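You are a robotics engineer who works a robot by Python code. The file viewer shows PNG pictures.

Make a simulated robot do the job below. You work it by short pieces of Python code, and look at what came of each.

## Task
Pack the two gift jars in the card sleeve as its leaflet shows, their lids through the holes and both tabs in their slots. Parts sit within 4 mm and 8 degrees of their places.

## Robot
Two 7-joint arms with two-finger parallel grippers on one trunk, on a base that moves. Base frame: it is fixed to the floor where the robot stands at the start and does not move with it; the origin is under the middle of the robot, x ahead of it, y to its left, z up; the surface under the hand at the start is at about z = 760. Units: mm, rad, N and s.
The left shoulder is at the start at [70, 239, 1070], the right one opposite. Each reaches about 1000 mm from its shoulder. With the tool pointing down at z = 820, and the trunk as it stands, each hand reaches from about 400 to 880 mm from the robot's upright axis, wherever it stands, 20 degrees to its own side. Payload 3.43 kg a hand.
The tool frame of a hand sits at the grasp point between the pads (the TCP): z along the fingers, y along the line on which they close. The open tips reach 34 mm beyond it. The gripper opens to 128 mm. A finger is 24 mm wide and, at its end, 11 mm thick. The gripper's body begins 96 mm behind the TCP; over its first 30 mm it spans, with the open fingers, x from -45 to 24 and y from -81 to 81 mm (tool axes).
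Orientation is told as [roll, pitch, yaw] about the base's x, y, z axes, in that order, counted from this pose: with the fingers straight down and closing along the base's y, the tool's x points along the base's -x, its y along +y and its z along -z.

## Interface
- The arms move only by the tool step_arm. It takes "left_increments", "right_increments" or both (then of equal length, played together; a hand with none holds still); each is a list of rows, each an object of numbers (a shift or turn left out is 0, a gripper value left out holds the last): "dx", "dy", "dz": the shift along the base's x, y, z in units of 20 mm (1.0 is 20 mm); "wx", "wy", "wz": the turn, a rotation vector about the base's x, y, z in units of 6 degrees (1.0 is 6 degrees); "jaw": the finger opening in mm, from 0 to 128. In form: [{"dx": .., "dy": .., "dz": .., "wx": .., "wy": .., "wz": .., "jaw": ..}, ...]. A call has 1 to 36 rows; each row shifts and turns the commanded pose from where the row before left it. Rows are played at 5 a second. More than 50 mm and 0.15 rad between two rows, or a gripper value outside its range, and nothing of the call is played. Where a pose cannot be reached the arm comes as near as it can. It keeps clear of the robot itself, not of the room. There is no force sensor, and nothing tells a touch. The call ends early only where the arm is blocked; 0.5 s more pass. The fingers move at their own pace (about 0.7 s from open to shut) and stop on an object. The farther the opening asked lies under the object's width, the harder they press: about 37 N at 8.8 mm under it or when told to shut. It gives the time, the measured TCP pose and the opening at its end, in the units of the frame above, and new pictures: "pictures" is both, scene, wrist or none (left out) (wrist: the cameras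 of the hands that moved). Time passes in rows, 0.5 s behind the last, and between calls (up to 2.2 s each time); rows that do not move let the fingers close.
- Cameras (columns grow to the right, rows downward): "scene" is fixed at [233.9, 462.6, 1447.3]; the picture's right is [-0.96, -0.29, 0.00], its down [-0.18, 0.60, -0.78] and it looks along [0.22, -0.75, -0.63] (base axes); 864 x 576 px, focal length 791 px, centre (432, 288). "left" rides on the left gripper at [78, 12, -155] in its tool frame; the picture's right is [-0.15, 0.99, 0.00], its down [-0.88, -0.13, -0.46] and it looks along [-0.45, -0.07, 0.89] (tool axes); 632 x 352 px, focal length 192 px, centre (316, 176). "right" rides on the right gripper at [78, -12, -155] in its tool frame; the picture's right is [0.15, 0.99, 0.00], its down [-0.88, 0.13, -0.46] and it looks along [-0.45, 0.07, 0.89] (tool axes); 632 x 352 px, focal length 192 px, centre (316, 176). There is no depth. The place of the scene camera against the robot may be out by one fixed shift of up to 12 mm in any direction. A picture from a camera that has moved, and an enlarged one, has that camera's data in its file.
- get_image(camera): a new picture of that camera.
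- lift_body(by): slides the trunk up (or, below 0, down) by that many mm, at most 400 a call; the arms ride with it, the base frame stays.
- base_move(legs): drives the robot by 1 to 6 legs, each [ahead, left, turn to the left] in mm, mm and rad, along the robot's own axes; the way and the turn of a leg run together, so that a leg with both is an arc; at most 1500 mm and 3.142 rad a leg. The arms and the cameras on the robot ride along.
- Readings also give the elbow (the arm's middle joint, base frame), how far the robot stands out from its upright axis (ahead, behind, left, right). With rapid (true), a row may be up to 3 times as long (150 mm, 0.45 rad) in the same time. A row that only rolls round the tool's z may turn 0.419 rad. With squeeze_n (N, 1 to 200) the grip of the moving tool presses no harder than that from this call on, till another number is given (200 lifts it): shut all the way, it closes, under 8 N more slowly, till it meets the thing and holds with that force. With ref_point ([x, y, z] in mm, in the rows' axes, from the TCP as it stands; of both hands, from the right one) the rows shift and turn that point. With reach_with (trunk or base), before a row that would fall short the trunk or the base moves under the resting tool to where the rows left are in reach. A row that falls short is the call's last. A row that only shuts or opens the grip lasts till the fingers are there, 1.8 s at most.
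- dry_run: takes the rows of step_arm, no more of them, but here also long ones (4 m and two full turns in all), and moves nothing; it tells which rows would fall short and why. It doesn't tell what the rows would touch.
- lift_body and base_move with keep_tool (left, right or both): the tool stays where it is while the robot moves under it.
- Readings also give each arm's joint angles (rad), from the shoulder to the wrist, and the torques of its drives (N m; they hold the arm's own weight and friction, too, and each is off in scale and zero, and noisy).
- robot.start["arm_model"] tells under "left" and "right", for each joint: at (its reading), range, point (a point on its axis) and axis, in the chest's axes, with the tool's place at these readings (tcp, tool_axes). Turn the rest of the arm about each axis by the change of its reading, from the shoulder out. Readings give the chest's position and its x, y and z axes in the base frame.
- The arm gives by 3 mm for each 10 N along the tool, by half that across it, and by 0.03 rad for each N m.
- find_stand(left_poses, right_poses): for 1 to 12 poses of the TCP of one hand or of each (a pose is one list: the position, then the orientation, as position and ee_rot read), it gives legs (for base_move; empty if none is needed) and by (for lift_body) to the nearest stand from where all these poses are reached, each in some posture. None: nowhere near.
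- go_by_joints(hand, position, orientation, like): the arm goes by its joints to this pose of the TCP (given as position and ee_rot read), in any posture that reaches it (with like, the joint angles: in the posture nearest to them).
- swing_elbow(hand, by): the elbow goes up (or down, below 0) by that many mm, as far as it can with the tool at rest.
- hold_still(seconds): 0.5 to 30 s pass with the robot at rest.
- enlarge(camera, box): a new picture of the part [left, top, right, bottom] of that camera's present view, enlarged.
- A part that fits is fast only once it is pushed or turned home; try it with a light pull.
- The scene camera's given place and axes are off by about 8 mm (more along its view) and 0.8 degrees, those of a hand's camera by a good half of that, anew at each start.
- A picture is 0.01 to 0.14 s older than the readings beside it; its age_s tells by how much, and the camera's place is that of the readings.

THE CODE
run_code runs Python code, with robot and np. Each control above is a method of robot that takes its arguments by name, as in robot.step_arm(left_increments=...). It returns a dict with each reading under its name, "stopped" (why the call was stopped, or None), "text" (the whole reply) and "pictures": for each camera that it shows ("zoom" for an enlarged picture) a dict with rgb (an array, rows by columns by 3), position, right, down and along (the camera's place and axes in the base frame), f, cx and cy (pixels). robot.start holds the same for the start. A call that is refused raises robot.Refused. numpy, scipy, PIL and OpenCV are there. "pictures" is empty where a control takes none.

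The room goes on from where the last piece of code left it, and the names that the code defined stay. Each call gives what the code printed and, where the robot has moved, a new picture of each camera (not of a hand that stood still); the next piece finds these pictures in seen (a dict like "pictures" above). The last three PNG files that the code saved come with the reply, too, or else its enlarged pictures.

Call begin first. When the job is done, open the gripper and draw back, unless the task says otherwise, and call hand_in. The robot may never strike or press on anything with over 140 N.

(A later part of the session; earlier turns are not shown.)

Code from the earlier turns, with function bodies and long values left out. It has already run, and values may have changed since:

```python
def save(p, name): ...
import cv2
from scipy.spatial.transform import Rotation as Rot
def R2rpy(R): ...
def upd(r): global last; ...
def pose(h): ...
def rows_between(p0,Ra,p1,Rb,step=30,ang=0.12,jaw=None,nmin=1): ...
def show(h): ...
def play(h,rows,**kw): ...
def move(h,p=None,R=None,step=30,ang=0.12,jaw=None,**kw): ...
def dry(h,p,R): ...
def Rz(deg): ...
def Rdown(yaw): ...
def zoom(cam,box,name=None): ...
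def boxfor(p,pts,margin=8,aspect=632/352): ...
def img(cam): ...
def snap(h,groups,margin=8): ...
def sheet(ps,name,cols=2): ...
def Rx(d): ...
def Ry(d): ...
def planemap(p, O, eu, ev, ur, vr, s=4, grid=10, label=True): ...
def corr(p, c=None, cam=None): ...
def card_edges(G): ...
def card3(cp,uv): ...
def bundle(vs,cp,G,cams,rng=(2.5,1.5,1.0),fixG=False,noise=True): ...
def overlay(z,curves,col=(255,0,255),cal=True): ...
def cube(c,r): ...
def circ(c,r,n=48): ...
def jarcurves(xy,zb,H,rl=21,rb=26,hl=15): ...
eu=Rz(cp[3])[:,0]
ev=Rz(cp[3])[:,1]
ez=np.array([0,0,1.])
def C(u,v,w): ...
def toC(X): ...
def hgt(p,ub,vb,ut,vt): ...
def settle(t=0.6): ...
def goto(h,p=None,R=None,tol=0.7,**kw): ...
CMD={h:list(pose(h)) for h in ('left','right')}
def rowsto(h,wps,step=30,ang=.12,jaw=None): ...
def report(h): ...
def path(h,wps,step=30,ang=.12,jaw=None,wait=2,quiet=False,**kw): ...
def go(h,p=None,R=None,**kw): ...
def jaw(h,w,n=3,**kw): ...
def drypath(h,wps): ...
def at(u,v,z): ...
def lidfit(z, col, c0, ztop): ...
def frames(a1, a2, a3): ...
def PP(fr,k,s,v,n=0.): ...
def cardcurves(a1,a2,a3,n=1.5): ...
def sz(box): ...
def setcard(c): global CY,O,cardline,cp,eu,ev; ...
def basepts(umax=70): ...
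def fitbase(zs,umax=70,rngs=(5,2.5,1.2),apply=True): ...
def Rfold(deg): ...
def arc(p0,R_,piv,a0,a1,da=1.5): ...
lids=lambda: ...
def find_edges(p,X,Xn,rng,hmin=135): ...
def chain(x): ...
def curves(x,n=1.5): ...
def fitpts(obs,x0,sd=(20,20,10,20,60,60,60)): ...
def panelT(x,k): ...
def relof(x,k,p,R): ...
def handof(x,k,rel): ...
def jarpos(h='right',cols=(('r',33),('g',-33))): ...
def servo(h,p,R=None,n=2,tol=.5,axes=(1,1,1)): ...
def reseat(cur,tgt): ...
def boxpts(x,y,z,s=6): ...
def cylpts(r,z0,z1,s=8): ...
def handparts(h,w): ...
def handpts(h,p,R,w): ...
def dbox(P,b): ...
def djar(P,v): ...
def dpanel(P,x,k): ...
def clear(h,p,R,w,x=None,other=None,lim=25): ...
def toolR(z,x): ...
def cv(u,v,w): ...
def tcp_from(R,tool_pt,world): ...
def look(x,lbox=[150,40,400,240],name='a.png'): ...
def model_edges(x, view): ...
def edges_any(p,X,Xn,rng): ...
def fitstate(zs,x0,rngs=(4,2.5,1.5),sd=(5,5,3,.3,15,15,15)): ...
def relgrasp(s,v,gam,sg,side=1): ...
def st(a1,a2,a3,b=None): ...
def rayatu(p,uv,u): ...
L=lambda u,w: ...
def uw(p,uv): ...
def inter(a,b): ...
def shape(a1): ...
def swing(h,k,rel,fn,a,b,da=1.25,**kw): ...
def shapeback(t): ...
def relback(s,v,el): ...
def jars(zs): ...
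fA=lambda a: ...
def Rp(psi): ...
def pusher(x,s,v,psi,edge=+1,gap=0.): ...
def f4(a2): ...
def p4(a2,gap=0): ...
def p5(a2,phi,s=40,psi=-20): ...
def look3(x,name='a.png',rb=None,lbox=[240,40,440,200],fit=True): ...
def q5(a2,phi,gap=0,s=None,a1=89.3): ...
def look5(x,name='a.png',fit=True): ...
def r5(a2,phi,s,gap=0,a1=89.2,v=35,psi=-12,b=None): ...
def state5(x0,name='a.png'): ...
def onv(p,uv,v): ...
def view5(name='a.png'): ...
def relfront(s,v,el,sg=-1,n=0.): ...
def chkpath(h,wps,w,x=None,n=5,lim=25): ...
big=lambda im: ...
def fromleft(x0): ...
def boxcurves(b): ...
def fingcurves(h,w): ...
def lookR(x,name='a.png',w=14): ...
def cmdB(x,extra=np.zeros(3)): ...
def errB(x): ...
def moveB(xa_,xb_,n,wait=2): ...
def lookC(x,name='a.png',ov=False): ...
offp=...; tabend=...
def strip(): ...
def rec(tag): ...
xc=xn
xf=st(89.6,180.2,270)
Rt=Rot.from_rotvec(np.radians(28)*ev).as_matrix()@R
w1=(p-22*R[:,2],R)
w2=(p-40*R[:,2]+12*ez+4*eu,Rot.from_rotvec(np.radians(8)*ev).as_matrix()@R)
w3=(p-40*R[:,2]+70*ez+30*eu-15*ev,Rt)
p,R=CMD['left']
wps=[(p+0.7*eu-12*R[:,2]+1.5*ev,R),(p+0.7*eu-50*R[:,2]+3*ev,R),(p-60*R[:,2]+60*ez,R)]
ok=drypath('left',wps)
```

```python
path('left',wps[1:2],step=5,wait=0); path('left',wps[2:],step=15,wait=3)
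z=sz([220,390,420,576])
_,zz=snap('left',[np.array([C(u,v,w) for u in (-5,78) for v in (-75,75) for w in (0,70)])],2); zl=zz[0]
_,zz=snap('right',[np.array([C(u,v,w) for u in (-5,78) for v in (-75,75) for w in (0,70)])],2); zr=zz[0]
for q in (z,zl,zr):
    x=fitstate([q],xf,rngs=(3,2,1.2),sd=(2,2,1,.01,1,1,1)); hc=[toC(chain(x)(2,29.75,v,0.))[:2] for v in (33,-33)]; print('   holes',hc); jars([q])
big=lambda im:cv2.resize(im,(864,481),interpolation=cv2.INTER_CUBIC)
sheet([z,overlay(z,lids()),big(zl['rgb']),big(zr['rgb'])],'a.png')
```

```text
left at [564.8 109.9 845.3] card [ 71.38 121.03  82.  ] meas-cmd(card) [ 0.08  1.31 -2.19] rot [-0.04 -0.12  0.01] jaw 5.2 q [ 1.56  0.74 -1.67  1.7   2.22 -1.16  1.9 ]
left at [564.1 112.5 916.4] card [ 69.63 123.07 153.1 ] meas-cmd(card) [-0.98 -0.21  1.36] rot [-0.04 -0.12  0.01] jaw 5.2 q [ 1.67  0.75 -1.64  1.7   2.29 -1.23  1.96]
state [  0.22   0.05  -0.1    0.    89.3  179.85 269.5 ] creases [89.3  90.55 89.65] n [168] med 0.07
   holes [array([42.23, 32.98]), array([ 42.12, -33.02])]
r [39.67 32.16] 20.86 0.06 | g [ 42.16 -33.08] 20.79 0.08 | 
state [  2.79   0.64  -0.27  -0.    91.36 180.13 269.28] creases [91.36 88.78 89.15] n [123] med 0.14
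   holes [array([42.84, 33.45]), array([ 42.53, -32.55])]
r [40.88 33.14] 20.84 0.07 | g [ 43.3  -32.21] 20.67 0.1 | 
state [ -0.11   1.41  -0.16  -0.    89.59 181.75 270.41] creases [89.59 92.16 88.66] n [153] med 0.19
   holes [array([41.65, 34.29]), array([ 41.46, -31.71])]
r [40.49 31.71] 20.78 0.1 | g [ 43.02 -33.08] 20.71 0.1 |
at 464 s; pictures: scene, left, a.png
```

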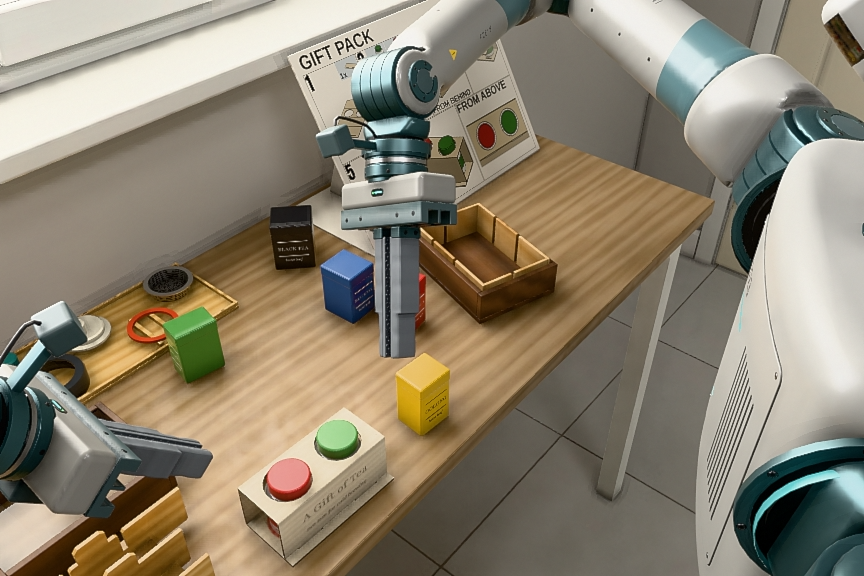

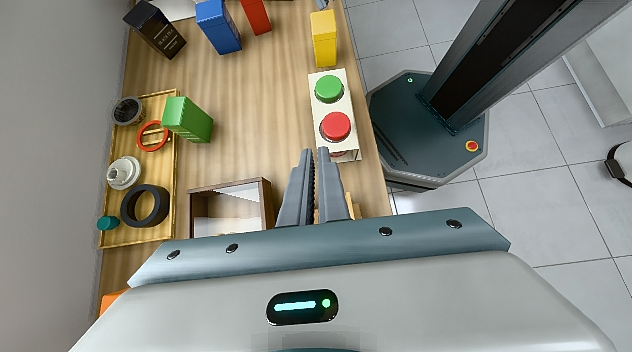

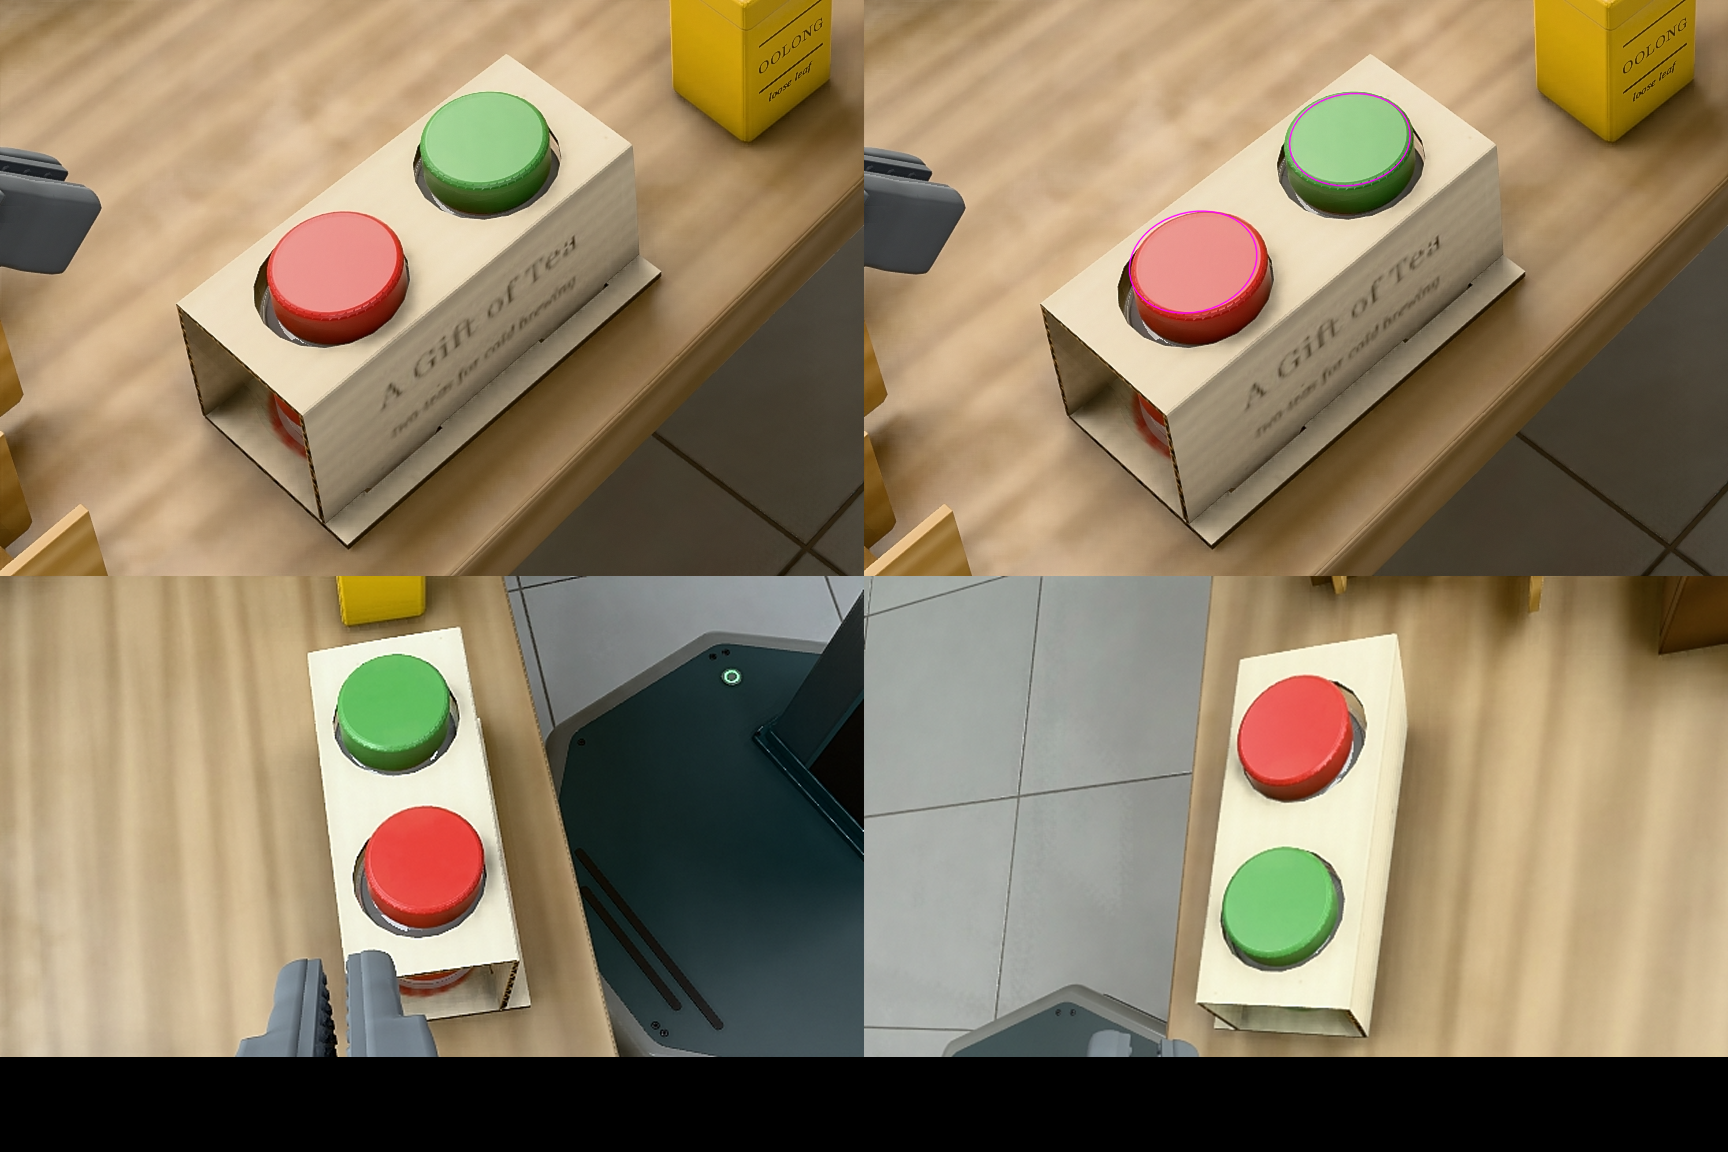

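```python
p,R=CMD['right']
wr=[(p+[0,-60,40],R),(np.array([440,-380,980.]),Rdown(-60))]
chkpath('right',wr,40,xf,n=4,lim=60)
if drypath('right',wr): path('right',wr,step=30,ang=.1,jaw=60,squeeze_n=200)
p,R=CMD['left']
wl=[(p+[-10,60,70],R)]
chkpath('left',wl,60,xf,n=2,lim=60)
if drypath('left',wl): path('left',wl,step=20,jaw=60,squeeze_n=200)
settle(5)
zlf=sz([280,0,560,260]); save(zlf,'b.png')
zlf2=sz([385,60,545,215]); save(zlf2,'c.png')
```

```text
0.2 [  45. -136.  166.] fing/yellow:48
  0.5 [  52. -150.  176.] fing/yellow:58
  0.8 [  58. -163.  186.] 
  1.0 [  65. -177.  196.] 
  0.2 [  91. -226.  201.] 
  0.5 [ 117. -276.  206.] 
  0.8 [ 143. -325.  211.] 
  1.0 [ 170. -375.  217.] 
3 every row is in reach
right at [ 442.8 -382.   977.9] card [ 173.07 -375.47  214.6 ] meas-cmd(card) [ 3.39 -0.6  -2.1 ] rot [-0.02 -0.08  0.18] jaw 59.8 q [ 2.05  1.24 -1.7   2.18 -1.26  1.74 -1.14]
  0.5 [ 53. 148. 187.] 
  1.0 [ 36. 173. 222.] 
1 every row is in reach
left at [555.9 172.7 985.5] card [ 36.3  173.87 222.2 ] meas-cmd(card) [0.56 0.75 0.46] rot [ 0.06 -0.17  0.24] jaw 60.3 q [ 1.74  0.86 -1.58  1.69  2.36 -1.39  1.95]
at 475 s; pictures: scene, right, left, b.png, c.png
```

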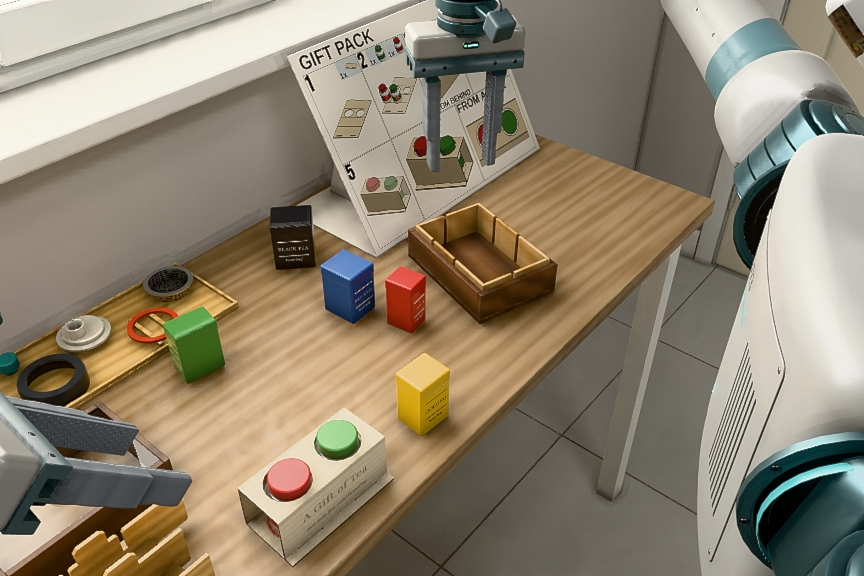

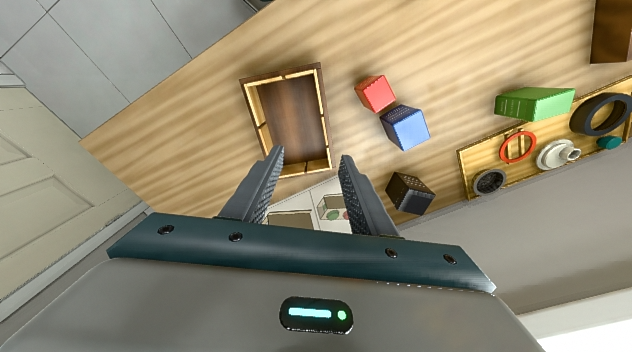

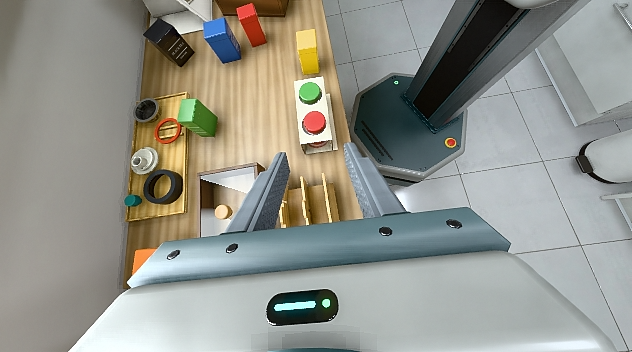

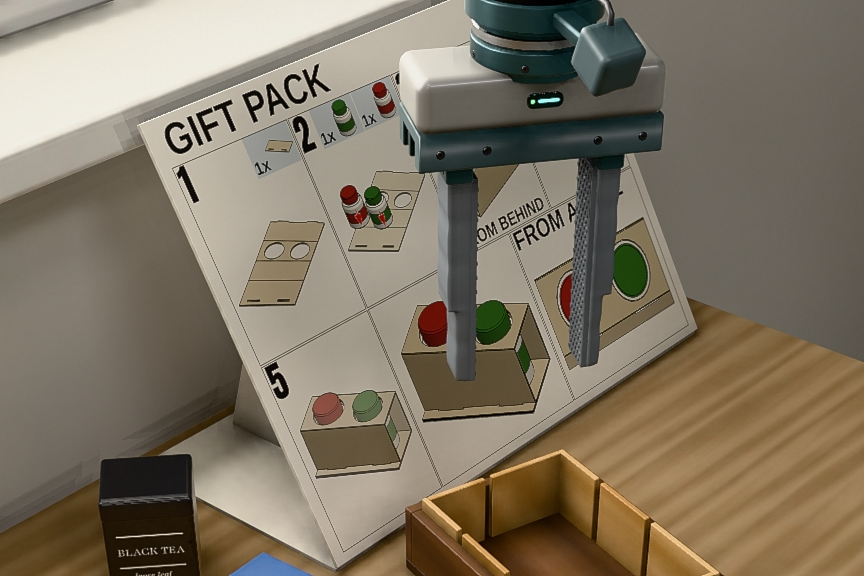

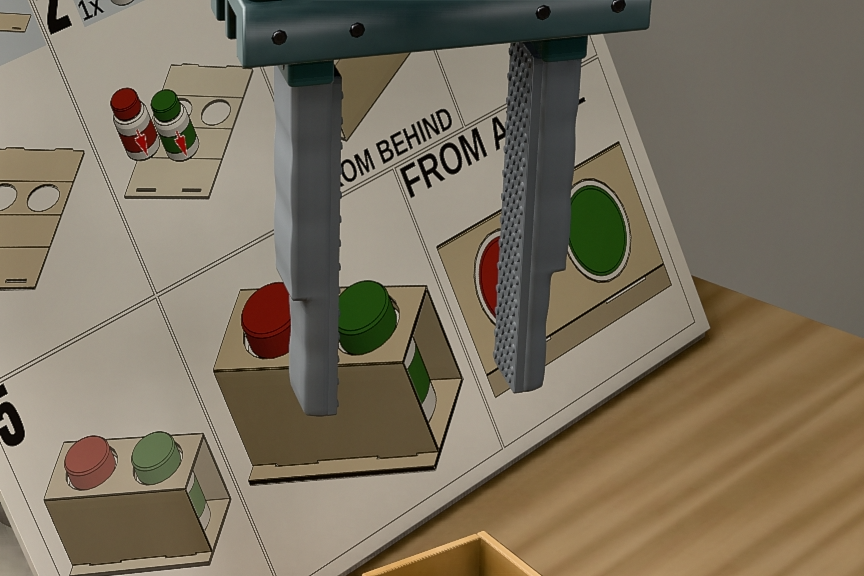

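```python
settle(10)
z=sz([220,390,420,576]); za=sz([260,490,380,572]); zb=sz([305,445,425,527])
x=fitstate([z],xf,rngs=(3,2,1.2),sd=(2,2,1,.01,3,3,3)); print('tab end',tabend(x)); jars([z])
now=robot.get_image(camera='scene')['pictures']['scene']['rgb']; st0=robot.start['pictures']['scene']['rgb']
sheet([st0,now,za,zb],'a.png')
```

```text
state [  0.21   0.06  -0.1    0.    89.29 179.8  269.38] creases [89.29 90.51 89.58] n [167] med 0.07
tab end [11.58  0.   -2.29]
r [39.66 32.15] 20.86 0.06 | g [ 42.15 -33.09] 20.8 0.08 |
at 485 s; pictures: scene, a.png
```

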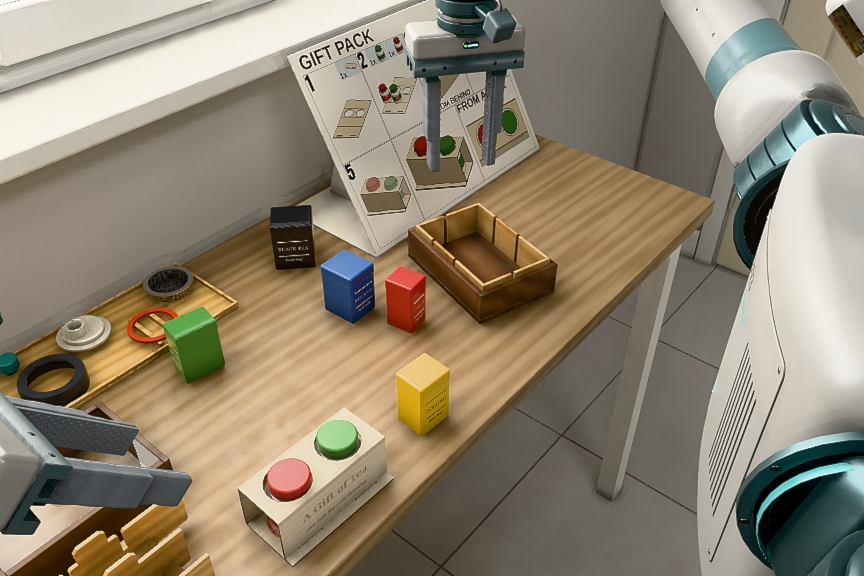

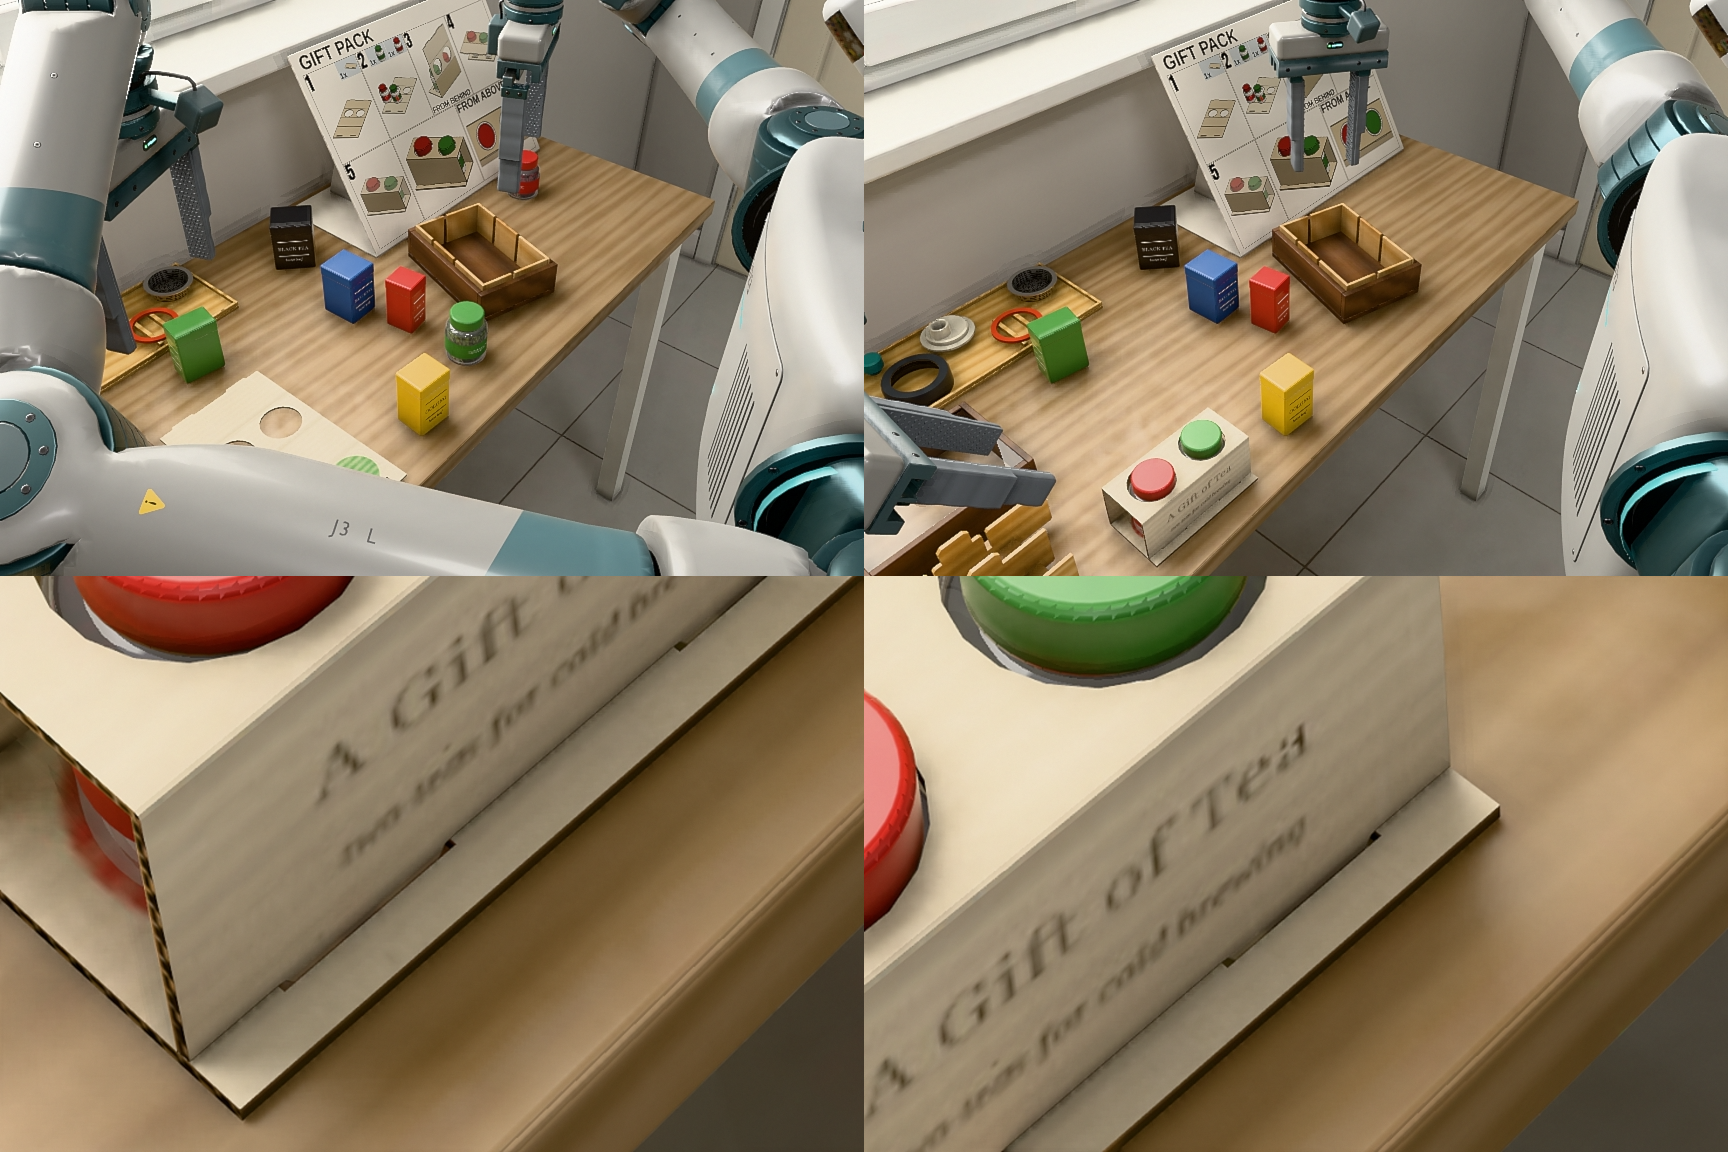

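Request:
hand_in()

```text
Handed in.
```

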